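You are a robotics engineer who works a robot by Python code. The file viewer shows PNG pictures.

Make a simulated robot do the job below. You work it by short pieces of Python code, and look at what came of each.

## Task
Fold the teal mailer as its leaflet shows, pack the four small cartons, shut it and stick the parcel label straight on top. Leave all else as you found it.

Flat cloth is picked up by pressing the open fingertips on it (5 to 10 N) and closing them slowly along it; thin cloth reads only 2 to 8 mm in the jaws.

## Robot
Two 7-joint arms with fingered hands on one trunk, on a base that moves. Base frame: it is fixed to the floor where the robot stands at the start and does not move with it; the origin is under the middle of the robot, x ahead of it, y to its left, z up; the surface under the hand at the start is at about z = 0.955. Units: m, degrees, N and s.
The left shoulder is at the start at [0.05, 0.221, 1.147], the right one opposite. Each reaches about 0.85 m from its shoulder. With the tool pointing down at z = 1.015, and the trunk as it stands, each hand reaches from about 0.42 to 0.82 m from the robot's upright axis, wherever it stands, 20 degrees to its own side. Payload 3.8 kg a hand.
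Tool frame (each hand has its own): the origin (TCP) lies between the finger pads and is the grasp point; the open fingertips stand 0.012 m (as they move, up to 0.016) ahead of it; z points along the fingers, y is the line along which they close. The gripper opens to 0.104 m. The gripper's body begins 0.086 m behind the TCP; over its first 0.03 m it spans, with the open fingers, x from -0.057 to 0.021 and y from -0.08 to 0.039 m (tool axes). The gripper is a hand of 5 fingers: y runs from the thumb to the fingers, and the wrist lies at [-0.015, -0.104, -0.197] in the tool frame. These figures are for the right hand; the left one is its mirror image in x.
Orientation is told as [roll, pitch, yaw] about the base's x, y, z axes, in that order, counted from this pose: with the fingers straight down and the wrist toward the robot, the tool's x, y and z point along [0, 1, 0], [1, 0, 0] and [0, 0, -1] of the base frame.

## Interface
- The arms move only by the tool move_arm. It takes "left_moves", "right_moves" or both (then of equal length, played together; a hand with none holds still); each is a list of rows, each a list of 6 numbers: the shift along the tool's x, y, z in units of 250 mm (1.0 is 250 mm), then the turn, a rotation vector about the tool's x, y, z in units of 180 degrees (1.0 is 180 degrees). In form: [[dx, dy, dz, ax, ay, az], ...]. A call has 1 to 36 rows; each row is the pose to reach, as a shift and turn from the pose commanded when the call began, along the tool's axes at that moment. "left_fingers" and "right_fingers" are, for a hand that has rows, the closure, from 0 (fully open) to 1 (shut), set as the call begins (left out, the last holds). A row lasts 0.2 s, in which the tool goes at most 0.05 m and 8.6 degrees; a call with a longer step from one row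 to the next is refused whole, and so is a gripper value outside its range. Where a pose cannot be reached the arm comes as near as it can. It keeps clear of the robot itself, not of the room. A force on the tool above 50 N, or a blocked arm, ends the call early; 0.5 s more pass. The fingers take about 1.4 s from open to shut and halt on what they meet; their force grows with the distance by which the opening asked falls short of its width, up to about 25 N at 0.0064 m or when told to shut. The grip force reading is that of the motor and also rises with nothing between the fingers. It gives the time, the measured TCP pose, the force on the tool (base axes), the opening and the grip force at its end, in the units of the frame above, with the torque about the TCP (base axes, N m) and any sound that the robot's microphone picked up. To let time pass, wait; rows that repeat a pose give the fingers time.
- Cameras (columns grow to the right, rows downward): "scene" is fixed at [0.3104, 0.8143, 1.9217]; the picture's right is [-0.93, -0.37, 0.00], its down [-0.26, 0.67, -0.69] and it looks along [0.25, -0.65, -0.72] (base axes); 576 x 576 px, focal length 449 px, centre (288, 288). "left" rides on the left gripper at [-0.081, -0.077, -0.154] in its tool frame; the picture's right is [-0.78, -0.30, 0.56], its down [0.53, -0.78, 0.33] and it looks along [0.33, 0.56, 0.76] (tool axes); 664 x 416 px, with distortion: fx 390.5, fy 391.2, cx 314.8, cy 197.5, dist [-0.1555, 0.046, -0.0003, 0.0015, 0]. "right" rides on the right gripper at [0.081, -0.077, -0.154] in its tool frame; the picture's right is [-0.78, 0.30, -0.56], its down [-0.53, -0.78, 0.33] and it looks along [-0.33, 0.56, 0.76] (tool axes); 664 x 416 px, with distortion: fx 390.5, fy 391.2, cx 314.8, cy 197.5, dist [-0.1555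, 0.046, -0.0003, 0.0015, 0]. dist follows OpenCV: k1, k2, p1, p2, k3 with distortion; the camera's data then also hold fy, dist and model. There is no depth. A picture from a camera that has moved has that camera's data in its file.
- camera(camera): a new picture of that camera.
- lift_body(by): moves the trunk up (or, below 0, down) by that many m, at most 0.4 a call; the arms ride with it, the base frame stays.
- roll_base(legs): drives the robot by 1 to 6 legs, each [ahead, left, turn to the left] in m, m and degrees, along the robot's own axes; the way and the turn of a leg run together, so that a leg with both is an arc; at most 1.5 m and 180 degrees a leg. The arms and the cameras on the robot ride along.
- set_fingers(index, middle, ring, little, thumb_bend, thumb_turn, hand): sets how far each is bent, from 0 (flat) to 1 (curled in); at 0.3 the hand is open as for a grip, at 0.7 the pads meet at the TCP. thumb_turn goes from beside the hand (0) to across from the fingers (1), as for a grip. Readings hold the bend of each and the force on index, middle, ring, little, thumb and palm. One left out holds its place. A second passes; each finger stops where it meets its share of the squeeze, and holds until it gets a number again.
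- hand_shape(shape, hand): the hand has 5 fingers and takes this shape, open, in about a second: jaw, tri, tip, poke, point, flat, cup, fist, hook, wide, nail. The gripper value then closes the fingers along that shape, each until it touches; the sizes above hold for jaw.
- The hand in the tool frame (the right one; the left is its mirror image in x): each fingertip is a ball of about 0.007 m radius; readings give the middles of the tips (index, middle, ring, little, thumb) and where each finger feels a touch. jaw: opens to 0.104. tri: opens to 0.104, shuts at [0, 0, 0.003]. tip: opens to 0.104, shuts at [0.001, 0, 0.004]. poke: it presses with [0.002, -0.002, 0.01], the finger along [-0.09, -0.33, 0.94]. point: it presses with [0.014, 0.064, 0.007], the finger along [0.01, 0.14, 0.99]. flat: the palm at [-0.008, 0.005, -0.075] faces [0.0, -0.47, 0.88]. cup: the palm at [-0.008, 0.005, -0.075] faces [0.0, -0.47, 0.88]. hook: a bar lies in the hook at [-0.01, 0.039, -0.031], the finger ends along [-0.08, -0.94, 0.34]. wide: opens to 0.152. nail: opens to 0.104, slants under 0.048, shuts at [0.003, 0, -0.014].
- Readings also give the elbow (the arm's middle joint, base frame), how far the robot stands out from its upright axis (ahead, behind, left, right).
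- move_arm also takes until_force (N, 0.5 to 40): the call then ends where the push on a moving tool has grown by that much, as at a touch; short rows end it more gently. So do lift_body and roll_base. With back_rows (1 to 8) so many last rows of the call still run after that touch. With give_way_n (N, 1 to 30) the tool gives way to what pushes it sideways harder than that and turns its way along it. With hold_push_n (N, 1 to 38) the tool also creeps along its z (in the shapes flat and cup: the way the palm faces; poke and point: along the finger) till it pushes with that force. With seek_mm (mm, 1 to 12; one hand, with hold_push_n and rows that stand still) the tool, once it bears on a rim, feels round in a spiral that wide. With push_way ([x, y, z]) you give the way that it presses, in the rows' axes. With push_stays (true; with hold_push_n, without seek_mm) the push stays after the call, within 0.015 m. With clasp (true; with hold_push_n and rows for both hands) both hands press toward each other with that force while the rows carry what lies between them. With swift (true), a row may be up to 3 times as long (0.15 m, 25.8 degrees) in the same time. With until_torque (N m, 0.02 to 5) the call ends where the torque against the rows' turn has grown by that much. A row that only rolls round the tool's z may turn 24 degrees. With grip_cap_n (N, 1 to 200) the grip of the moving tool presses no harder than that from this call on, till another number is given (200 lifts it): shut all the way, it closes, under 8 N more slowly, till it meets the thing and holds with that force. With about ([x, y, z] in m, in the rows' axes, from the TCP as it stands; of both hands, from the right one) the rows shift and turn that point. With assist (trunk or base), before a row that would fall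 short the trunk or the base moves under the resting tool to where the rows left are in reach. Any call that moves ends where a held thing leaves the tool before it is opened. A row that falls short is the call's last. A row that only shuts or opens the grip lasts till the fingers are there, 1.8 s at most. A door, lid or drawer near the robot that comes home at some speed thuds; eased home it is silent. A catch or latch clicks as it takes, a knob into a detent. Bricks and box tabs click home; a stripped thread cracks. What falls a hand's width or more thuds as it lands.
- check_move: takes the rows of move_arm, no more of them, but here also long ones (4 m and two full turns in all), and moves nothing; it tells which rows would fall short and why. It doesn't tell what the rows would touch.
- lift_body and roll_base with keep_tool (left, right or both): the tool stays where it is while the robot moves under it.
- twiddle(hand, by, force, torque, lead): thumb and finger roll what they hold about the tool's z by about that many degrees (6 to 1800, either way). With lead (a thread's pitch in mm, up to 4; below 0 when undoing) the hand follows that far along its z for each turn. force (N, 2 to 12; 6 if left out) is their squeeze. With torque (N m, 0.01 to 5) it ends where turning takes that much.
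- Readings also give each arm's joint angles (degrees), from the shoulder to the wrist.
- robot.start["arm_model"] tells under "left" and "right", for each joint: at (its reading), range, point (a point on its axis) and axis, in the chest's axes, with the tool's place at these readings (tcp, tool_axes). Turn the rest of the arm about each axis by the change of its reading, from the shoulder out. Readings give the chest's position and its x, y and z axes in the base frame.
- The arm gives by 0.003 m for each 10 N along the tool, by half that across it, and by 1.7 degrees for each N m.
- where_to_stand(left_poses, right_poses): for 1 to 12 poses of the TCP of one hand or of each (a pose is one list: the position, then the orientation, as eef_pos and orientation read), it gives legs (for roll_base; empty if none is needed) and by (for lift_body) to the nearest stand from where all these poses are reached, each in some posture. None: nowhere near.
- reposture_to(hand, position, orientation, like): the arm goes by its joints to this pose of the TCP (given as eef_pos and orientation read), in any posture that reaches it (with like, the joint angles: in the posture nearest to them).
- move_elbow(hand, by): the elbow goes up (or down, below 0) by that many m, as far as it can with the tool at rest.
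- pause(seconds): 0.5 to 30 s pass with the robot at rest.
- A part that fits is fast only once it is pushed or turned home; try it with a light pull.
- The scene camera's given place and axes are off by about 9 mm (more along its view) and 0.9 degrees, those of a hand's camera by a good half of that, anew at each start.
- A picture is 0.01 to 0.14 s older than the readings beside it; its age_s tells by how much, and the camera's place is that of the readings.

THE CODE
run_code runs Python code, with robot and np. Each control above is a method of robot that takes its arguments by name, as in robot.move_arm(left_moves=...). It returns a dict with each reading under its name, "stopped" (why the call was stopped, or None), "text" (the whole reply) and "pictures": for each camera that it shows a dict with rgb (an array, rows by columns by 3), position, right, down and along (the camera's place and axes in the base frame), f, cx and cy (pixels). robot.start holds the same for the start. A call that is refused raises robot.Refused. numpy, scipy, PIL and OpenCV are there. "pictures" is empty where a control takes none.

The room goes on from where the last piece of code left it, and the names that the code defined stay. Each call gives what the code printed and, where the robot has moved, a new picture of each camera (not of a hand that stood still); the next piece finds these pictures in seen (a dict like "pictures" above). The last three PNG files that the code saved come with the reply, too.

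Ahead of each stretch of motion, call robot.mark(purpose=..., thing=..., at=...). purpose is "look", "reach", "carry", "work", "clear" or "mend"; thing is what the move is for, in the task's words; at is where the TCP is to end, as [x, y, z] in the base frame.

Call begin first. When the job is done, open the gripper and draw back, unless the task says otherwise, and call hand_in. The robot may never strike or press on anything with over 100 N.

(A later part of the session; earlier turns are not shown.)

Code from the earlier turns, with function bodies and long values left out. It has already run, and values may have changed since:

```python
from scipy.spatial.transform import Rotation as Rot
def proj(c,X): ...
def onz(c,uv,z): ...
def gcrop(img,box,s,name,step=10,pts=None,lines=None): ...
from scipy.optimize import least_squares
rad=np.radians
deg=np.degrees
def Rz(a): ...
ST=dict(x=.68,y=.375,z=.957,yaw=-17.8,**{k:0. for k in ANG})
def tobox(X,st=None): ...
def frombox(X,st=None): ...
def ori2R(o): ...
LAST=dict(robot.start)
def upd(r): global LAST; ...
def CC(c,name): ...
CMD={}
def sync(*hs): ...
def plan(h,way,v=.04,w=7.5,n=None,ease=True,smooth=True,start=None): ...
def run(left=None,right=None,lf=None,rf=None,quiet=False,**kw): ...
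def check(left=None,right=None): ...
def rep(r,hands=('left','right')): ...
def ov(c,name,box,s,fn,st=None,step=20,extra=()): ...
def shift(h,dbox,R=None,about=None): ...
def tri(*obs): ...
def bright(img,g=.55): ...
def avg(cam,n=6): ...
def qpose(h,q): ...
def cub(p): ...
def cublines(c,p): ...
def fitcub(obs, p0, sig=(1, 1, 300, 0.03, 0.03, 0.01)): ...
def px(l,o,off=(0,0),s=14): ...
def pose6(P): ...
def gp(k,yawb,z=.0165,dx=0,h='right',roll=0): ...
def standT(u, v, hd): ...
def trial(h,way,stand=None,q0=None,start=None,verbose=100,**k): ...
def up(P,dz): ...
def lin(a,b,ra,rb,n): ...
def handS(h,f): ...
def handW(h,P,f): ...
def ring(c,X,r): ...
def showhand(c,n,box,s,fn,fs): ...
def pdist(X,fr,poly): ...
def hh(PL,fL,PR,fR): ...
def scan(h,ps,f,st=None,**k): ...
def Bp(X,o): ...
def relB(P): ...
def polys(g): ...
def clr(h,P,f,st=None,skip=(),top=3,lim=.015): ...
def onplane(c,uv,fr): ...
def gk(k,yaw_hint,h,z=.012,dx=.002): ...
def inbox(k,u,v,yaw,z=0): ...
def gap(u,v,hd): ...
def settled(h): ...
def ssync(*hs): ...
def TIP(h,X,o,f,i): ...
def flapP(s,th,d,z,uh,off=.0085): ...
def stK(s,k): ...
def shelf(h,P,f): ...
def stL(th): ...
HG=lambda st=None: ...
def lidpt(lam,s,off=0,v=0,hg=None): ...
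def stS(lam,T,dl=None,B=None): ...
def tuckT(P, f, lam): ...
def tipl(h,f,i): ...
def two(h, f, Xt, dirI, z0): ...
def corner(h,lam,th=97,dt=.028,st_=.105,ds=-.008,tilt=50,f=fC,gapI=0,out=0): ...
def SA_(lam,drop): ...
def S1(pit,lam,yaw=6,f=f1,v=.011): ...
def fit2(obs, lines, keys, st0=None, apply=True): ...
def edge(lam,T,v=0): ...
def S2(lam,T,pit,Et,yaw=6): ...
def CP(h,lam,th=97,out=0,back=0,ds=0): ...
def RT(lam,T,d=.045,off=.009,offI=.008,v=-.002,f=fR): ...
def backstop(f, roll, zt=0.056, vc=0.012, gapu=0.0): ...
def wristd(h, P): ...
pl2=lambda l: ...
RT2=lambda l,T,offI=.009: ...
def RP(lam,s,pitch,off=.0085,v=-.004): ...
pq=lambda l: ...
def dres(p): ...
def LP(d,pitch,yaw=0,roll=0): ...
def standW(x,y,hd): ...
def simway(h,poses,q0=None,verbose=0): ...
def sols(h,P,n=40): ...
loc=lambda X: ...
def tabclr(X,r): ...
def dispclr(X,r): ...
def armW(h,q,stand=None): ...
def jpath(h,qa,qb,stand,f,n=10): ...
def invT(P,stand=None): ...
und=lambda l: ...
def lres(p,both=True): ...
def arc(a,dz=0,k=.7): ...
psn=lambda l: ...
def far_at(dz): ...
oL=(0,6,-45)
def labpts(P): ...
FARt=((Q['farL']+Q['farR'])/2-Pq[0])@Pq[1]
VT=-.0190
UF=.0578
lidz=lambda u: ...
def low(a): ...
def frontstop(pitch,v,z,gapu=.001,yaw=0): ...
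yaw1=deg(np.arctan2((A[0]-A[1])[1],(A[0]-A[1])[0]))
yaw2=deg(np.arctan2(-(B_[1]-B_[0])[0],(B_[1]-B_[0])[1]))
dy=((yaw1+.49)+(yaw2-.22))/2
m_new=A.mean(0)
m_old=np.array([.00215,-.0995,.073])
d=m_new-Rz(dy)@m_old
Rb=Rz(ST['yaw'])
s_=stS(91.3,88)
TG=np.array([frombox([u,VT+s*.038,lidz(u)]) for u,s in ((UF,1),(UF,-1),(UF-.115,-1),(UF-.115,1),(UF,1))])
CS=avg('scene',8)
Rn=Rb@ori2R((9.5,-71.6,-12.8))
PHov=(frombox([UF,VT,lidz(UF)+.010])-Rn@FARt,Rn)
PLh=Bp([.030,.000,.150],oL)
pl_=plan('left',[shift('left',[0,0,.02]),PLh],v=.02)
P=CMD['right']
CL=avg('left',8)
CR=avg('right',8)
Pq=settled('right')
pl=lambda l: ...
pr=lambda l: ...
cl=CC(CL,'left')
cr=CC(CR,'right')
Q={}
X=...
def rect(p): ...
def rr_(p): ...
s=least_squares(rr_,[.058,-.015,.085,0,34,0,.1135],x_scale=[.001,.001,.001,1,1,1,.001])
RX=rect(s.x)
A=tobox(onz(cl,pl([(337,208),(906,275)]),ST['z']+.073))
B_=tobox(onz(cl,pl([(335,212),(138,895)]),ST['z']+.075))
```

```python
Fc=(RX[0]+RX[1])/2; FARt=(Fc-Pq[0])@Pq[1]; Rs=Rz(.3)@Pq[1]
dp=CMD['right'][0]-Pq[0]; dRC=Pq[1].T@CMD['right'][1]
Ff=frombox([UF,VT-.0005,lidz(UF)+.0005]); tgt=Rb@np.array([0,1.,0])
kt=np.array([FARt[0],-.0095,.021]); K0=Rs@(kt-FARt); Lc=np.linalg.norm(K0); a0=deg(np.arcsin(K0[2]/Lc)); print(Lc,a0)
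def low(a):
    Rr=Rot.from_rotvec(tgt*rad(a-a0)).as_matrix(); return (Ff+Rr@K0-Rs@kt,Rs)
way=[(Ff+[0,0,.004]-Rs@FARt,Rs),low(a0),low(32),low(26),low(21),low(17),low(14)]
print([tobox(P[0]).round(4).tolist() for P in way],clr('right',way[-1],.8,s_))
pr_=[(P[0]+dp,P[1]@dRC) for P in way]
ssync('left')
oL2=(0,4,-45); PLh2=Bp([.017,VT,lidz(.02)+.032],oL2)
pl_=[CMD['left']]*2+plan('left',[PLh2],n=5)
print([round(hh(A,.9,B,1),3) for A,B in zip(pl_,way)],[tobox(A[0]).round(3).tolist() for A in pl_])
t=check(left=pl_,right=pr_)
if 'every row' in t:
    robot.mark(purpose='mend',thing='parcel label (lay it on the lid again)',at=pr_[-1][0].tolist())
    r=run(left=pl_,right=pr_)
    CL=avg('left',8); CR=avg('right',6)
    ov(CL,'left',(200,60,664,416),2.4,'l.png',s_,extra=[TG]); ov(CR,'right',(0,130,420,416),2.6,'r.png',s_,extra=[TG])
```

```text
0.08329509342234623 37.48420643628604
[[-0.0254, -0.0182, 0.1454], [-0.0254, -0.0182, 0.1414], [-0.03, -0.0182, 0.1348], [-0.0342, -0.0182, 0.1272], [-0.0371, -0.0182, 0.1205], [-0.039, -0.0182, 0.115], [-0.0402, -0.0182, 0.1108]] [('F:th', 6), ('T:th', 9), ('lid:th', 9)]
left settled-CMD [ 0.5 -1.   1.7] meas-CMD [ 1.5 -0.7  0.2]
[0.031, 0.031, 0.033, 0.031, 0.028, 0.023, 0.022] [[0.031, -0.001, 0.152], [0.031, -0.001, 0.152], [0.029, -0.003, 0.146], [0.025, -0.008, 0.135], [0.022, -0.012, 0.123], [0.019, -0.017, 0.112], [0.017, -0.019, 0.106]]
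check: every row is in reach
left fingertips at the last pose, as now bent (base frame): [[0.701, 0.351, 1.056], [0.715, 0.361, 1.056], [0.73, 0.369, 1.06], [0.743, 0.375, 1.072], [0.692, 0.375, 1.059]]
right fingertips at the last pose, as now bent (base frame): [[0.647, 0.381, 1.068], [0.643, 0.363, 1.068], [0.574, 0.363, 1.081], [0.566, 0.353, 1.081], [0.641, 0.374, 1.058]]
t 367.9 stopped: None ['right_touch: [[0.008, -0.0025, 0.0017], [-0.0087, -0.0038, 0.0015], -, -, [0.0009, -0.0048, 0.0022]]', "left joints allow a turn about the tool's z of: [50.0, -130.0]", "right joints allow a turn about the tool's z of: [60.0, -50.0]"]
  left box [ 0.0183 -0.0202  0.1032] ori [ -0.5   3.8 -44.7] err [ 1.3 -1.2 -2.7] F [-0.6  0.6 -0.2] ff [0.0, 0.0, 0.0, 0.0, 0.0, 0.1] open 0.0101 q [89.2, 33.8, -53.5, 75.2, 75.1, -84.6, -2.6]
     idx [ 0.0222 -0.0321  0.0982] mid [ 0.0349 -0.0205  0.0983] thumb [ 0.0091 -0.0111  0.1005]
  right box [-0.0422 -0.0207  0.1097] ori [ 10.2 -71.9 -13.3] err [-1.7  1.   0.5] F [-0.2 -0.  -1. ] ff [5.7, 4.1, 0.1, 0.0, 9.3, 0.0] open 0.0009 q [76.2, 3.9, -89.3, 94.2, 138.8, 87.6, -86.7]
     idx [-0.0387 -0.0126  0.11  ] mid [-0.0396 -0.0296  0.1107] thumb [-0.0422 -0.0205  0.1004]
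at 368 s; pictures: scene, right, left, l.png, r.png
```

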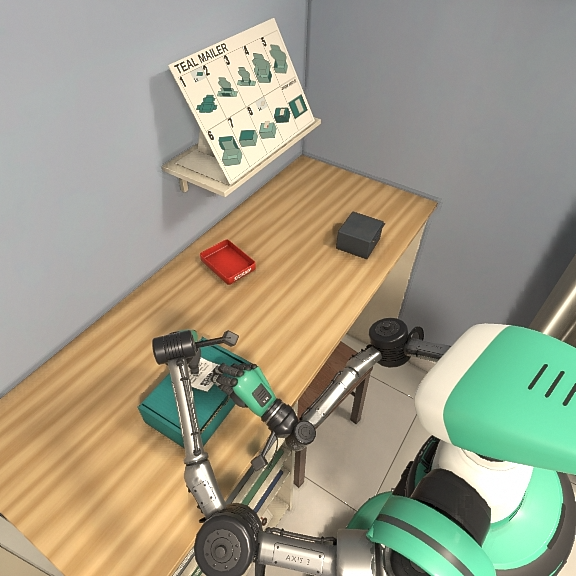

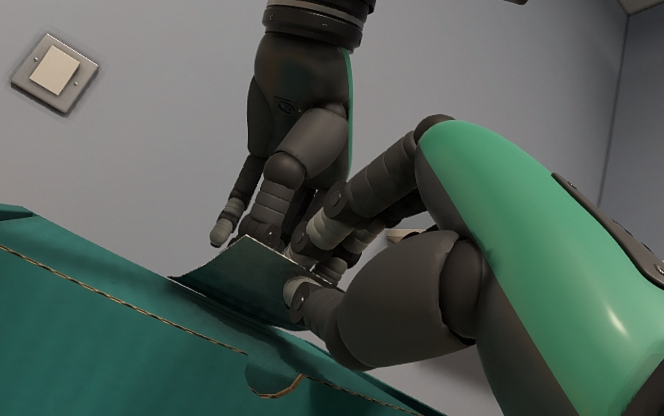

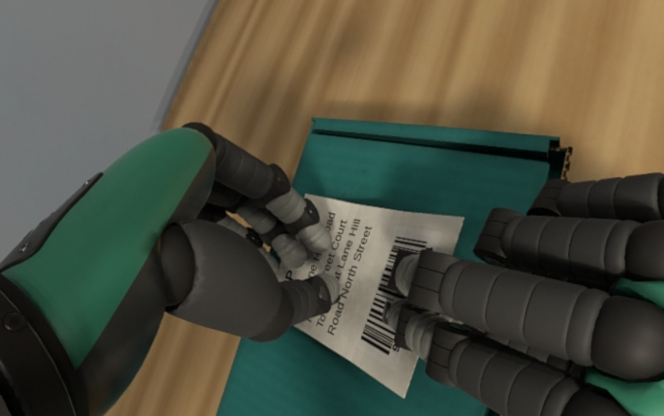

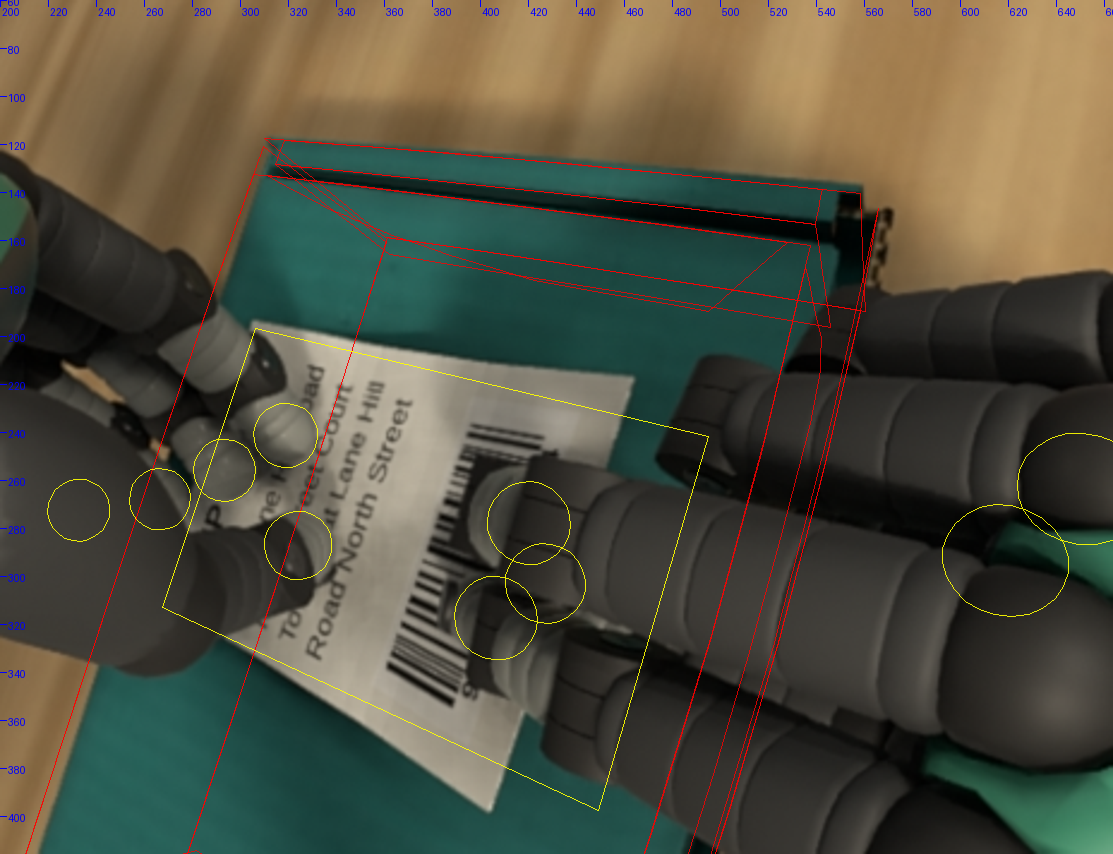

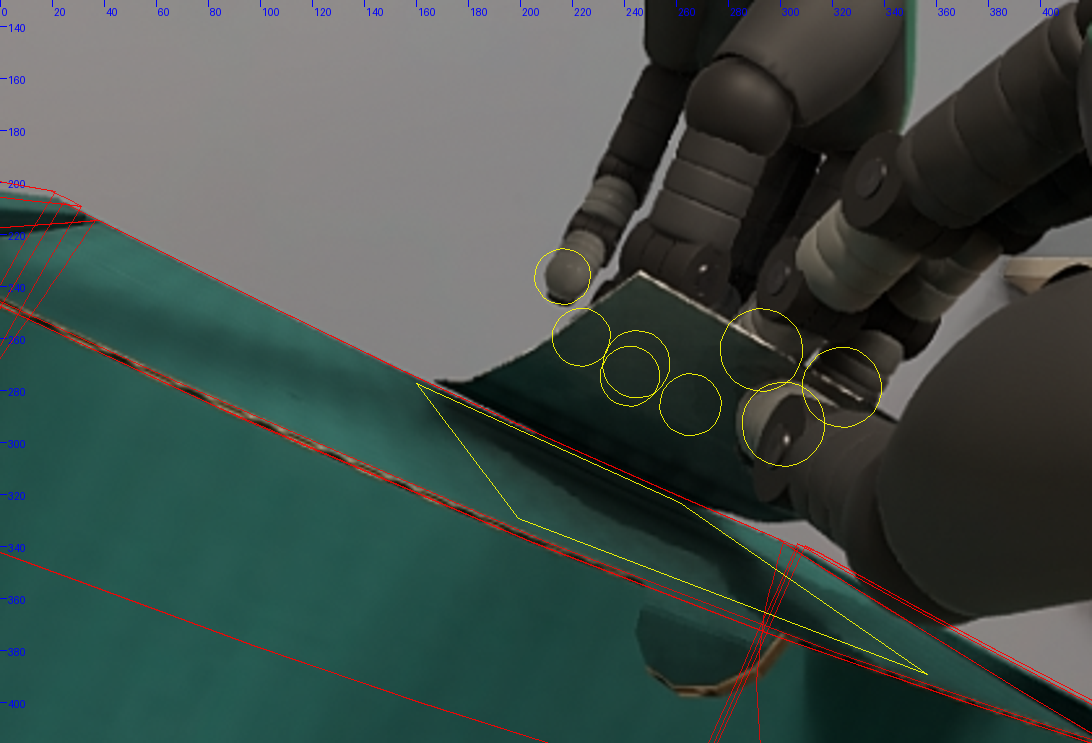

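```python
pl=lambda l:px(l,(200,60),s=2.4); pr=lambda l:px(l,(0,130),s=2.6); cl=CC(CL,'left'); cr=CC(CR,'right')
fRr=tobox(onz(cl,pl([(252,320)]),ST['z']+.0755))[0]; X,e=tri(('left',CL,pl([(491,812)])[0]),('right',CR,pr([(640,273)])[0])); nL=tobox(X); print('farR',fRr.round(4),'nearL',nL.round(4),e)
nR=tobox(onz(cl,pl([(634,378)]),X[2]))[0]; print('nearR',nR.round(4),np.linalg.norm(nR-nL),'near edge yaw',deg(np.arctan2(-(nL-nR)[0],(nL-nR)[1])))
print('right edge yaw',deg(np.arctan2((fRr-nR)[1],(fRr-nR)[0])),'diag yaw',deg(np.arctan2(fRr[1]+.076-nL[1],fRr[0]-nL[0])))
print('farL from right cam',tobox(onz(cr,pr([(436,381)]),ST['z']+.0755)).round(4))
A=tobox(onz(cl,pl([(268,176),(836,246)]),ST['z']+.073)); B_=tobox(onz(cl,pl([(266,178),(42,852)]),ST['z']+.075)); print(A.round(4),B_.round(4))
print(deg(np.arctan2((A[0]-A[1])[1],(A[0]-A[1])[0])),deg(np.arctan2(-(B_[1]-B_[0])[0],(B_[1]-B_[0])[1])))
print(relB(settled('right')),relB(settled('left')))
```

```text
farR [ 0.0593 -0.059   0.0755] nearL [-0.0485  0.0167  0.1107] 0.0006406258762975368
nearR [-0.0502 -0.0579  0.1107] 0.07466258027387232 near edge yaw -1.3185092038481658
right edge yaw -0.5524568719879102 diag yaw 0.15997904938962454
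farL from right cam [[0.0868 0.0094 0.0755]]
[[ 0.0724 -0.1003  0.073 ]
 [-0.0725 -0.0998  0.073 ]] [[ 0.0711 -0.0989  0.075 ]
 [ 0.0706  0.0934  0.075 ]]
-0.20620171377480226 0.15722274847273923
(array([-0.03818806, -0.02145514,  0.10933794]), array([ 10.40469965, -71.72112893, -13.65415258])) (array([ 0.01734331, -0.02027715,  0.10547937]), array([ -0.21819137,   3.7720981 , -44.8431847 ]))
at 368 s; pictures: none, as the robot has not moved
```

```python
pl_=[shift('left',[0.0008,.001,-d]) for d in (.005,.009,.012,.0145,.016)]
pr_=[shift('right',[.0015*k,0,-.0015*k]) for k in (.2,.5,.8,1,1)]
robot.mark(purpose='work',thing='parcel label (press it on)',at=pl_[-1][0].tolist())
r=run(left=pl_,right=pr_)
P=CMD['left']
r=run(left=[P]*6,hold_push_n=12,push_stays=True); rep(r,['right'])
CL=avg('left',8); CR=avg('right',6)
ov(CL,'left',(200,60,664,416),2.4,'l.png',s_,extra=[TG]); gcrop(bright(CR['rgb']),(100,190,400,416),3.6,'r.png',step=20)
print(LAST['right_bend'])
```

```text
t 369.1 stopped: None ['left_touch: [-, -, -, -, [-0.0042, -0.0153, 0.0118]]', 'right_touch: [[0.0071, -0.0028, 0.0001], [-0.0091, -0.0028, 0.0016], -, -, [-0.0002, -0.0056, 0.0034]]', "left joints allow a turn about the tool's z of: [50.0, -130.0]", "right joints allow a turn about the tool's z of: [60.0, -50.0]"]
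  left box [ 0.0187 -0.0171  0.0902] ori [ -0.5   3.8 -44.7] err [0.9 0.9 0.3] F [0.2 0.5 6. ] ff [0.0, 0.0, 0.0, 0.0, 5.7, 0.1] open 0.0109 q [87.4, 34.5, -53.5, 76.1, 74.7, -83.3, -2.8]
     idx [ 0.0225 -0.029   0.0852] mid [ 0.0353 -0.0174  0.0853] thumb [ 0.0095 -0.008   0.0875]
  right box [-0.0388 -0.0206  0.1083] ori [ 10.  -71.8 -13.1] err [0.2 1.1 0.6] F [ 0.9  0.8 -2.5] ff [5.1, 4.7, 0.0, 0.0, 10.9, 0.0] open 0.0014 q [76.1, 3.7, -89.2, 93.6, 138.9, 87.3, -86.5]
     idx [-0.0353 -0.0125  0.1086] mid [-0.0351 -0.0294  0.11  ] thumb [-0.0388 -0.0204  0.099 ]
t 370.7 stopped: None ['left_mean force: [-0.7, -0.05, 10.11]', 'left_still pressing with: 12', 'left_touch: [-, -, -, -, [-0.0031, -0.0161, 0.0117]]', 'right_mean force: [1.54, 0.19, -4.68]', 'right_touch: [[0.0081, -0.0021, -0.0017], [-0.0091, -0.0015, 0.0009], -, -, [0.001, -0.0044, 0.0028]]', "left joints allow a turn about the tool's z of: [50.0, -130.0]"]
  left box [ 0.0191 -0.0181  0.0883] ori [ -0.5   3.7 -44.7] err [0. 0. 0.] F [-0.2 -0.7 13.2] ff [0.0, 0.0, 0.0, 0.0, 12.3, 0.1] open 0.0108 q [87.2, 34.6, -53.5, 76.3, 74.6, -83.2, -2.8]
     idx [ 0.0229 -0.03    0.0833] mid [ 0.0357 -0.0184  0.0834] thumb [ 0.0101 -0.0098  0.0864]
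t 370.7 stopped: None ['left_mean force: [-0.7, -0.05, 10.11]', 'left_still pressing with: 12', 'left_touch: [-, -, -, -, [-0.0031, -0.0161, 0.0117]]', 'right_mean force: [1.54, 0.19, -4.68]', 'right_touch: [[0.0081, -0.0021, -0.0017], [-0.0091, -0.0015, 0.0009], -, -, [0.001, -0.0044, 0.0028]]', "left joints allow a turn about the tool's z of: [50.0, -130.0]"]
  right box [-0.0386 -0.0207  0.108 ] ori [ 10.  -71.7 -13.1] err [0.5 0.9 0.3] F [ 2.   0.4 -5.4] ff [5.1, 4.1, 0.1, 0.0, 11.3, 0.1] open 0.0014 q [76.1, 3.6, -89.2, 93.5, 138.9, 87.2, -86.5]
     idx [-0.035  -0.0127  0.1083] mid [-0.0348 -0.0296  0.1097] thumb [-0.0398 -0.0202  0.0984]
[0.71, 0.71, 1.0, 1.0, 0.66, 1.0]
at 371 s; pictures: scene, left, l.png, r.png
```

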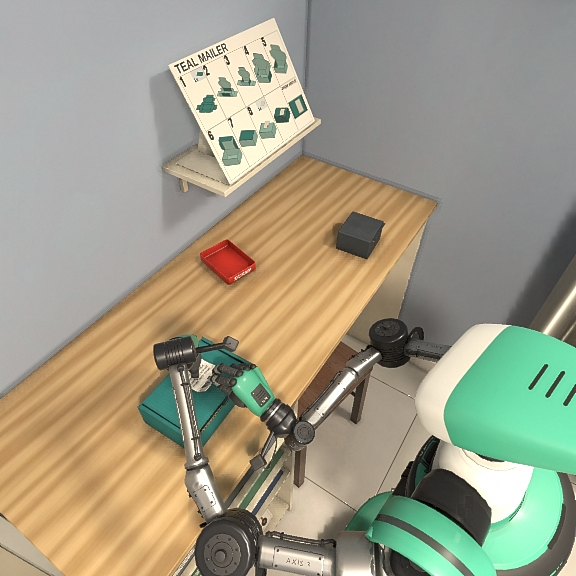

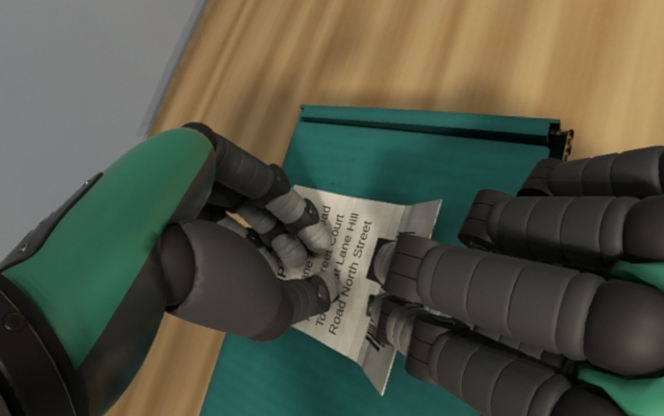

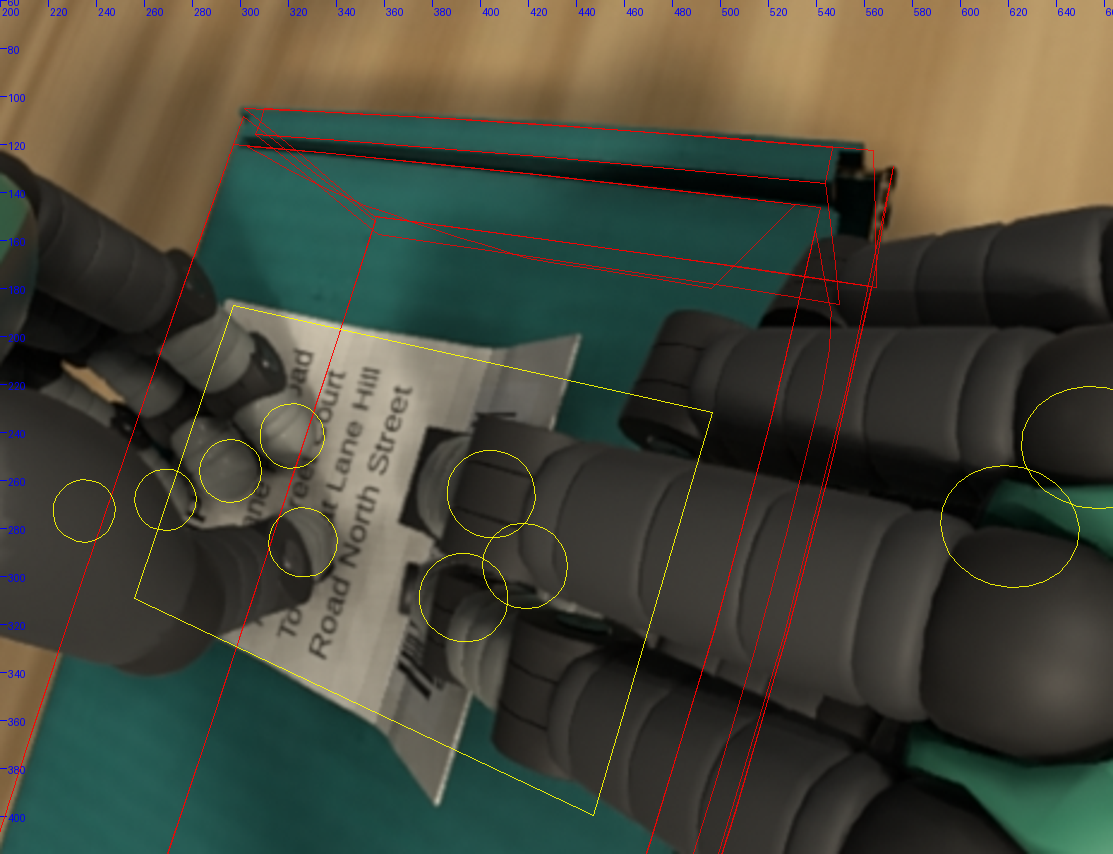

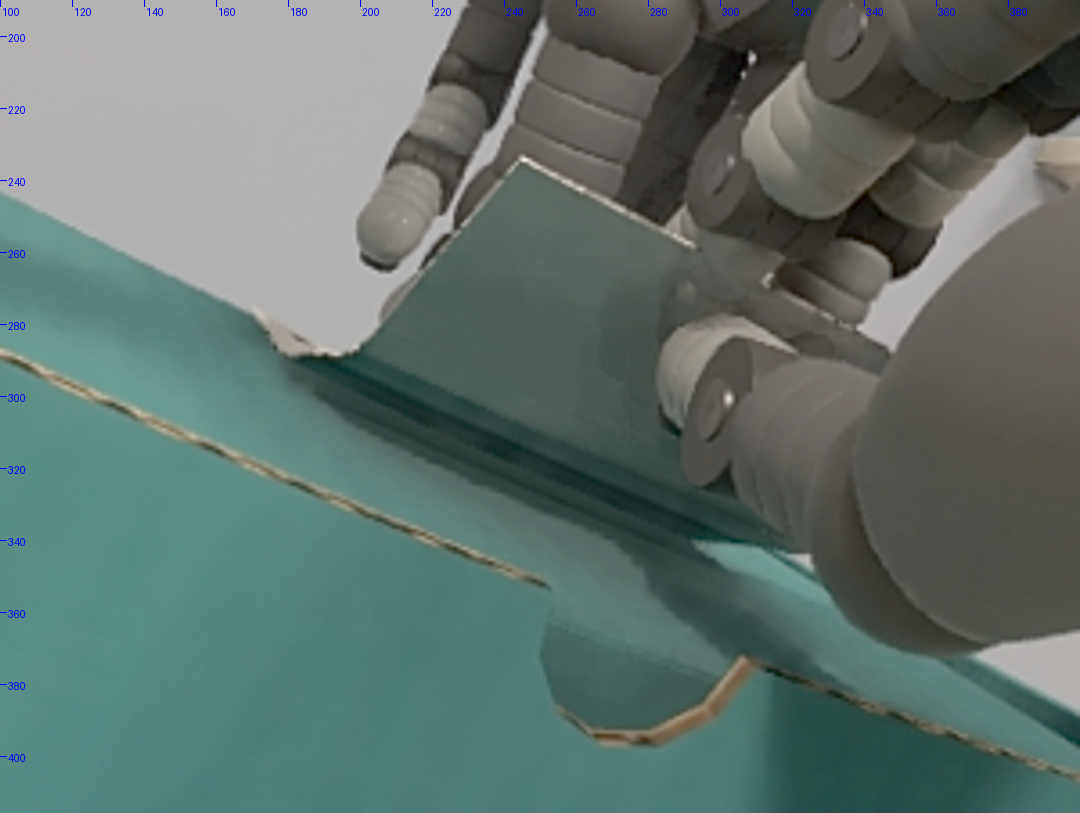

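```python
robot.mark(purpose='clear',thing='parcel label',at=CMD['right'][0].tolist())
r=upd(robot.set_fingers(index=.57,middle=.57,hand='right')); rep(r); print(LAST['right_fingertips'],LAST['right_bend'])
CL=avg('left',6); CR=avg('right',6)
ov(CL,'left',(200,60,664,416),2.4,'l.png',s_,extra=[TG]); gcrop(bright(CR['rgb']),(100,190,400,416),3.6,'r.png',step=20)
```

```text
t 371.9 stopped: None ['left_mean force: [0.56, -1.2, 10.22]', 'left_still pressing with: 12', 'left_touch: [[-0.0091, 0.0104, 0.011], [0.0153, 0.0068, 0.0101], -, -, -]', 'right_mean force: [1.61, -0.02, -2.84]', 'right_touch: [-, -, -, -, [0.0015, -0.006, 0.0067]]']
  left box [ 0.0203 -0.0197  0.086 ] ori [ -0.4   3.2 -44.8] err [ 1.2 -1.5 -2.3] F [ 2.3 -2.4  9. ] ff [8.9, 0.5, 0.0, 0.0, 0.0, 0.0] open 0.0128 q [86.6, 34.9, -53.4, 76.9, 74.4, -82.4, -2.6]
     idx [ 0.0228 -0.0298  0.083 ] mid [ 0.0354 -0.0188  0.0827] thumb [ 0.0162 -0.0163  0.0861]
  right box [-0.0379 -0.0196  0.1091] ori [ 10.4 -72.  -13.4] err [1.2 2.1 1.4] F [-0.1  0.5 -0.8] ff [0.0, 0.0, 0.0, 0.0, 0.7, 0.0] open 0.0099 q [76.2, 3.7, -89.2, 93.7, 138.8, 87.3, -86.5]
     idx [-0.0274 -0.011   0.1186] mid [-0.0286 -0.0281  0.1235] thumb [-0.0401 -0.019   0.0985]
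[[0.0097, 0.0115, 0.0067], [-0.0071, 0.0171, 0.0048], [-0.0248, -0.0044, -0.0646], [-0.0361, -0.0054, -0.0707], [-0.0001, -0.0108, 0.0011]] [0.62, 0.61, 1.0, 1.0, 0.66, 1.0]
at 372 s; pictures: scene, right, left, l.png, r.png
```

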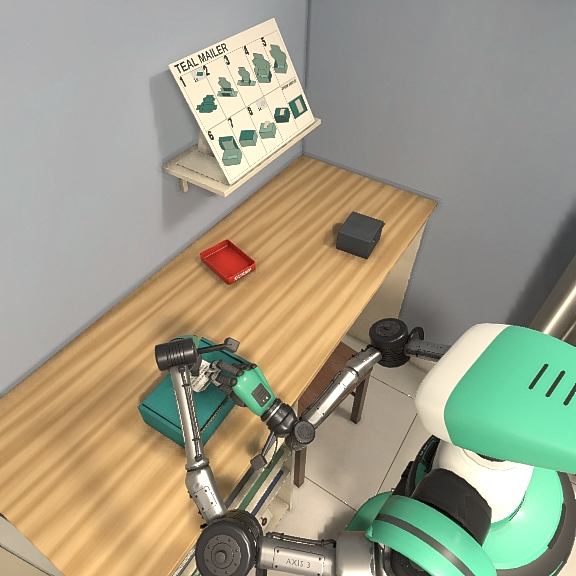

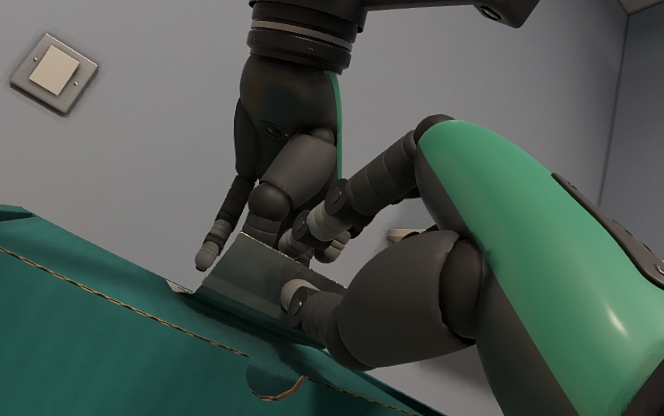

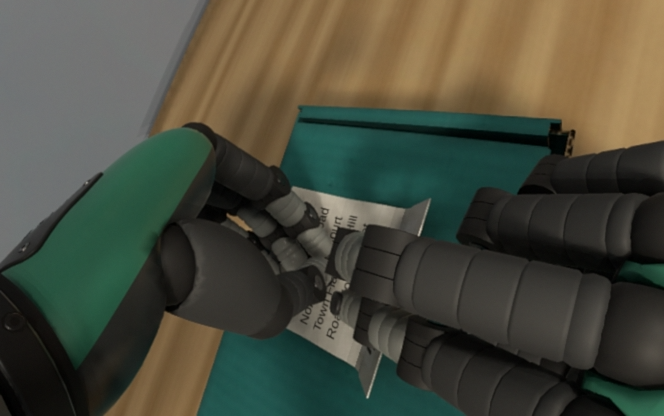

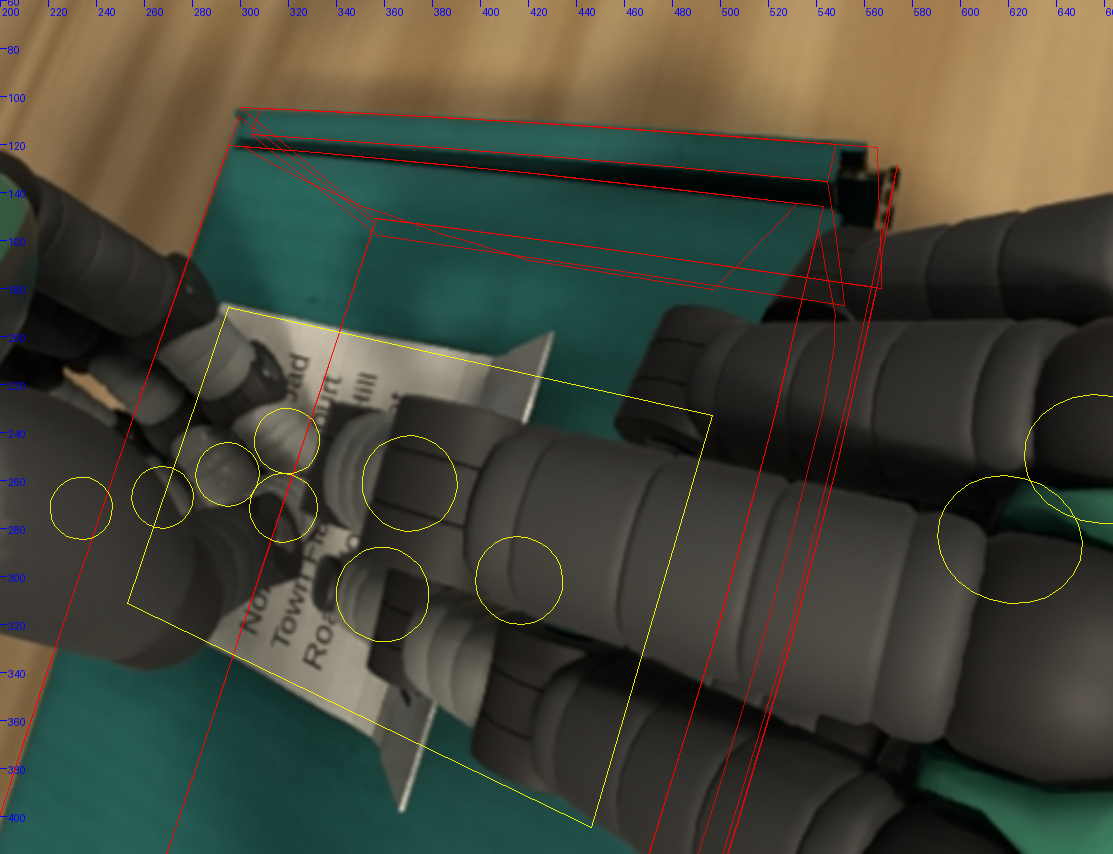

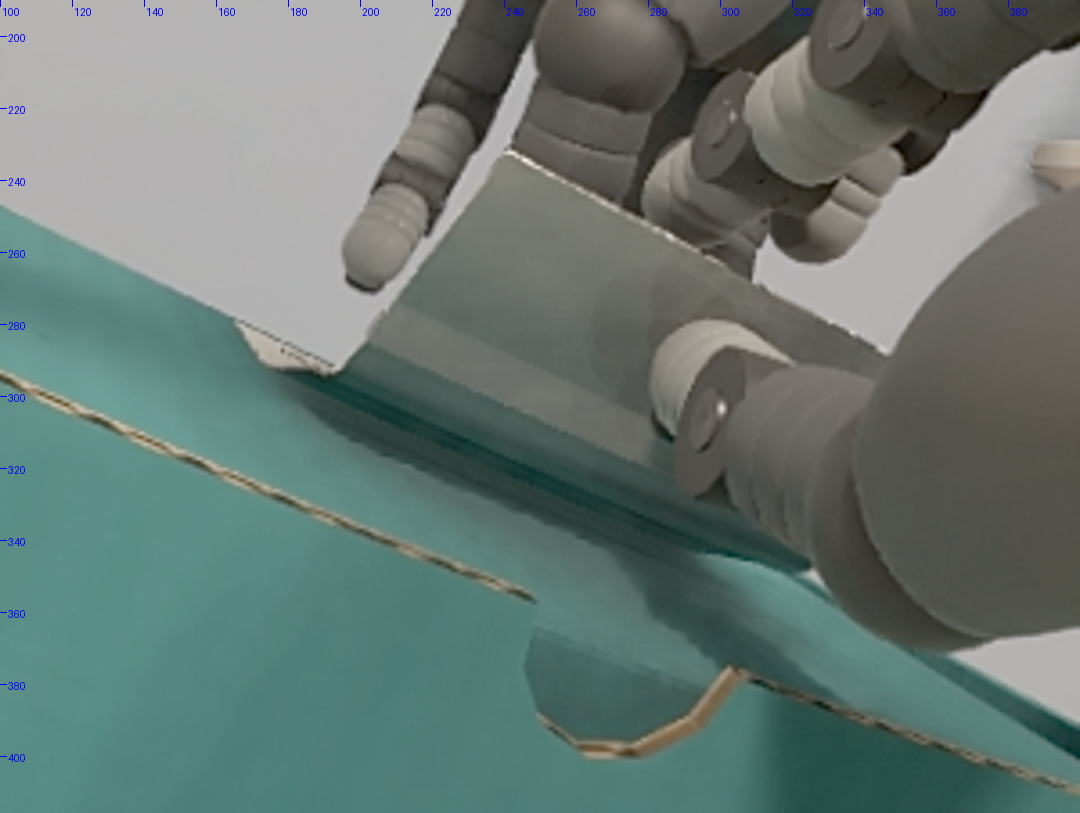

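```python
ps=[shift('right',[-d,0,-.0005]) for d in (.004,.008,.012,.016,.020,.025,.030)]
robot.mark(purpose='clear',thing='parcel label',at=ps[-1][0].tolist())
r=run(right=ps,until_force=7); rep(r,['left']); print(LAST['right_fingertips'],LAST['right_bend'])
CL=avg('left',6); CR=avg('right',6)
ov(CL,'left',(200,60,664,416),2.4,'l.png',s_,extra=[TG]); gcrop(bright(CR['rgb']),(100,190,400,416),3.6,'r.png',step=20)
```

```text
t 374.7 stopped: None ['left_still pressing with: 12', 'left_touch: [[-0.0073, 0.0136, 0.012], [0.0134, 0.009, 0.012], -, -, -]', "right joints allow a turn about the tool's z of: [70.0, -60.0]"]
  right box [-0.0695 -0.0204  0.1073] ori [ 10.3 -72.  -13.4] err [-0.5  1.3  0.1] F [1.2 0.  0.6] ff [0.1, 0.0, 0.0, 0.0, 0.0, 0.0] open 0.0268 q [74.5, 4.7, -89.9, 99.5, 137.1, 91.3, -89.2]
     idx [-0.0546 -0.0175  0.135 ] mid [-0.0586 -0.0331  0.1287] thumb [-0.0704 -0.0196  0.0975]
t 374.7 stopped: None ['left_still pressing with: 12', 'left_touch: [[-0.0073, 0.0136, 0.012], [0.0134, 0.009, 0.012], -, -, -]', "right joints allow a turn about the tool's z of: [70.0, -60.0]"]
  left box [ 0.0168 -0.0185  0.0869] ori [ -0.1   3.  -44.8] err [-2.3 -0.4 -1.4] F [ 0.7  0.8 12.7] ff [5.3, 6.9, 0.0, 0.0, 0.0, 0.0] open 0.01 q [86.6, 35.0, -53.4, 77.2, 74.2, -82.5, -2.6]
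     idx [ 0.021  -0.0313  0.0828] mid [ 0.0316 -0.0204  0.0827] thumb [ 0.0078 -0.0098  0.0847]
[[0.0054, 0.0306, 0.0057], [-0.0108, 0.0245, 0.0044], [-0.0248, -0.0044, -0.0646], [-0.0361, -0.0054, -0.0707], [0.0002, -0.0097, 0.0021]] [0.5, 0.56, 1.0, 1.0, 0.66, 1.0]
at 375 s; pictures: scene, right, l.png, r.png
```

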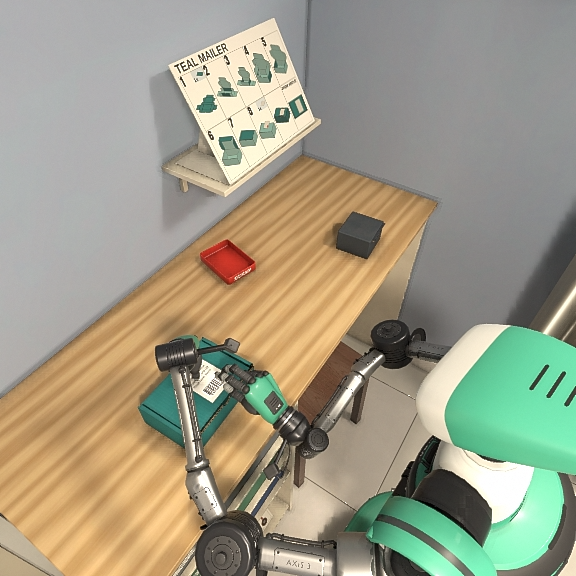

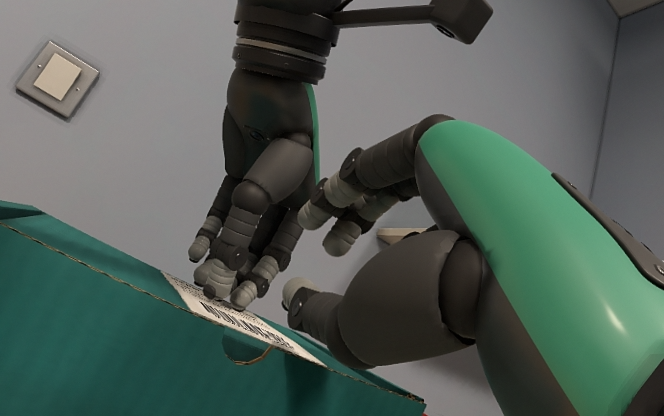

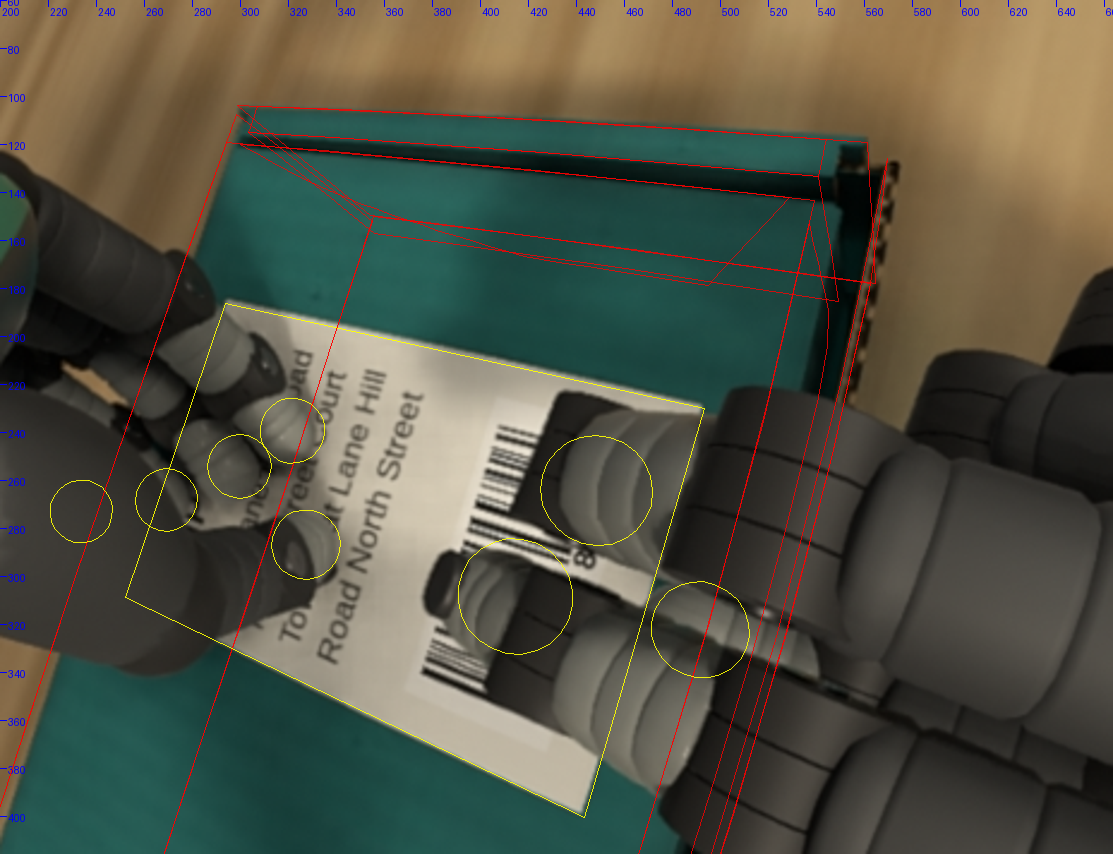

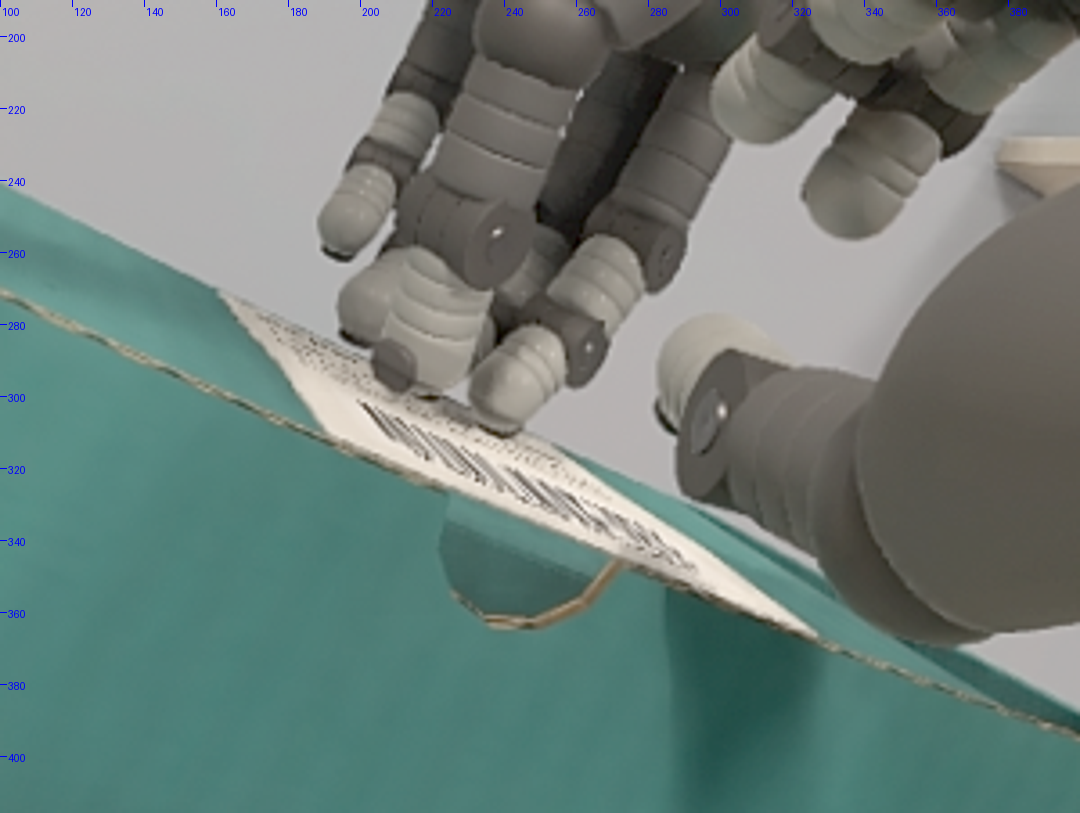

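```python
sync('left')
def hop(du,dv=0,dz=.003):
    return [shift('left',[0,0,.008]),shift('left',[du*.35,dv*.35,.012]),shift('left',[du*.8,dv*.8,.011]),shift('left',[du,dv,.007]),shift('left',[du,dv,dz])]
pl_=hop(-.021)
PRa=Bp([-.135,-.075,.135],(8,-68,-8))
pr_=plan('right',[PRa],n=5); print(len(pr_)); scan('right',pr_,.7,s_,skip=('table',),lim=.012)
PL3=Bp([-.043,VT,.086],(0,3,-45)); print('hh',hh(PL3,.9,PRa,.5),clr('left',PL3,.9,s_,top=5))
t=check(left=pl_,right=pr_)
if 'every row' in t:
    robot.mark(purpose='work',thing='parcel label (press its middle on)',at=pl_[-1][0].tolist())
    r=run(left=pl_,right=pr_,rf=0.0,grip_cap_n=200)
    r=run(left=[CMD['left']]*9,hold_push_n=12)
    CL=avg('left',6); CR=avg('right',6)
    ov(CL,'left',(200,60,664,416),2.4,'l.png',s_,extra=[TG]); gcrop(bright(CR['rgb']),(40,150,400,416),3,'r.png',step=20)
```

```text
5
    right 0 [-0.077 -0.028  0.111] [('F:tip4', 5), ('F:th', 9)]
hh 0.047854197646757114 [('lid:tip1', 1), ('lid:tip0', 2), ('lid:tip4', 4), ('lid:tip2', 4), ('lid:f1', 8)]
check: every row is in reach
left fingertips at the last pose, as now bent (base frame): [[0.681, 0.356, 1.035], [0.694, 0.365, 1.035], [0.709, 0.374, 1.039], [0.723, 0.38, 1.051], [0.671, 0.379, 1.038]]
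right fingertips at the last pose, as now bent (base frame): [[0.556, 0.339, 1.12], [0.549, 0.323, 1.114], [0.473, 0.324, 1.111], [0.465, 0.314, 1.111], [0.537, 0.338, 1.083]]
t 376.3 stopped: None ['left_touch: [[-0.0066, 0.012, 0.0124], -, -, -, -]', "left joints allow a turn about the tool's z of: [70.0, -140.0]", "right joints allow a turn about the tool's z of: [70.0, -40.0]"]
  left box [-0.0024 -0.0182  0.0873] ori [ -0.3   3.4 -44.7] err [ 1.7  0.3 -2.6] F [ 1.8 -0.1  6.5] ff [7.2, 0.0, 0.0, 0.0, 0.1, 0.0] open 0.0095 q [85.0, 37.6, -52.7, 83.5, 74.4, -83.4, 0.9]
     idx [ 0.001  -0.0302  0.0832] mid [ 0.0138 -0.0187  0.0827] thumb [-0.0115 -0.0096  0.0852]
  right box [-0.1366 -0.0729  0.1369] ori [  7.7 -68.4  -7.9] err [-1.6  2.1  1.9] F [-0.4  0.3 -0.1] ff [0.0, 0.1, 0.0, 0.0, 0.0, 0.1] open 0.0982 q [72.0, 17.5, -85.6, 124.0, 140.2, 94.7, -99.4]
     idx [-0.1124 -0.0672  0.1906] mid [-0.111  -0.0845  0.1896] thumb [-0.1576 -0.0696  0.0811]
t 378.4 stopped: None ['left_mean force: [1.93, -0.62, 11.05]', 'left_touch: [[-0.0067, 0.0129, 0.012], [0.012, 0.0085, 0.0114], -, -, -]', 'right_mean force: [-0.15, 0.17, -0.12]', "left joints allow a turn about the tool's z of: [70.0, -140.0]"]
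  left box [-0.0028 -0.0182  0.087 ] ori [ -0.2   3.1 -44.8] err [0. 0. 0.] F [ 1.2  0.4 11.5] ff [7.9, 3.1, 0.0, 0.0, 0.1, 0.1] open 0.01 q [84.8, 37.8, -52.6, 83.7, 74.3, -83.2, 0.9]
     idx [ 0.0013 -0.0311  0.0826] mid [ 0.0135 -0.0187  0.0825] thumb [-0.0118 -0.0095  0.0848]
at 378 s; pictures: scene, right, left, l.png, r.png
```

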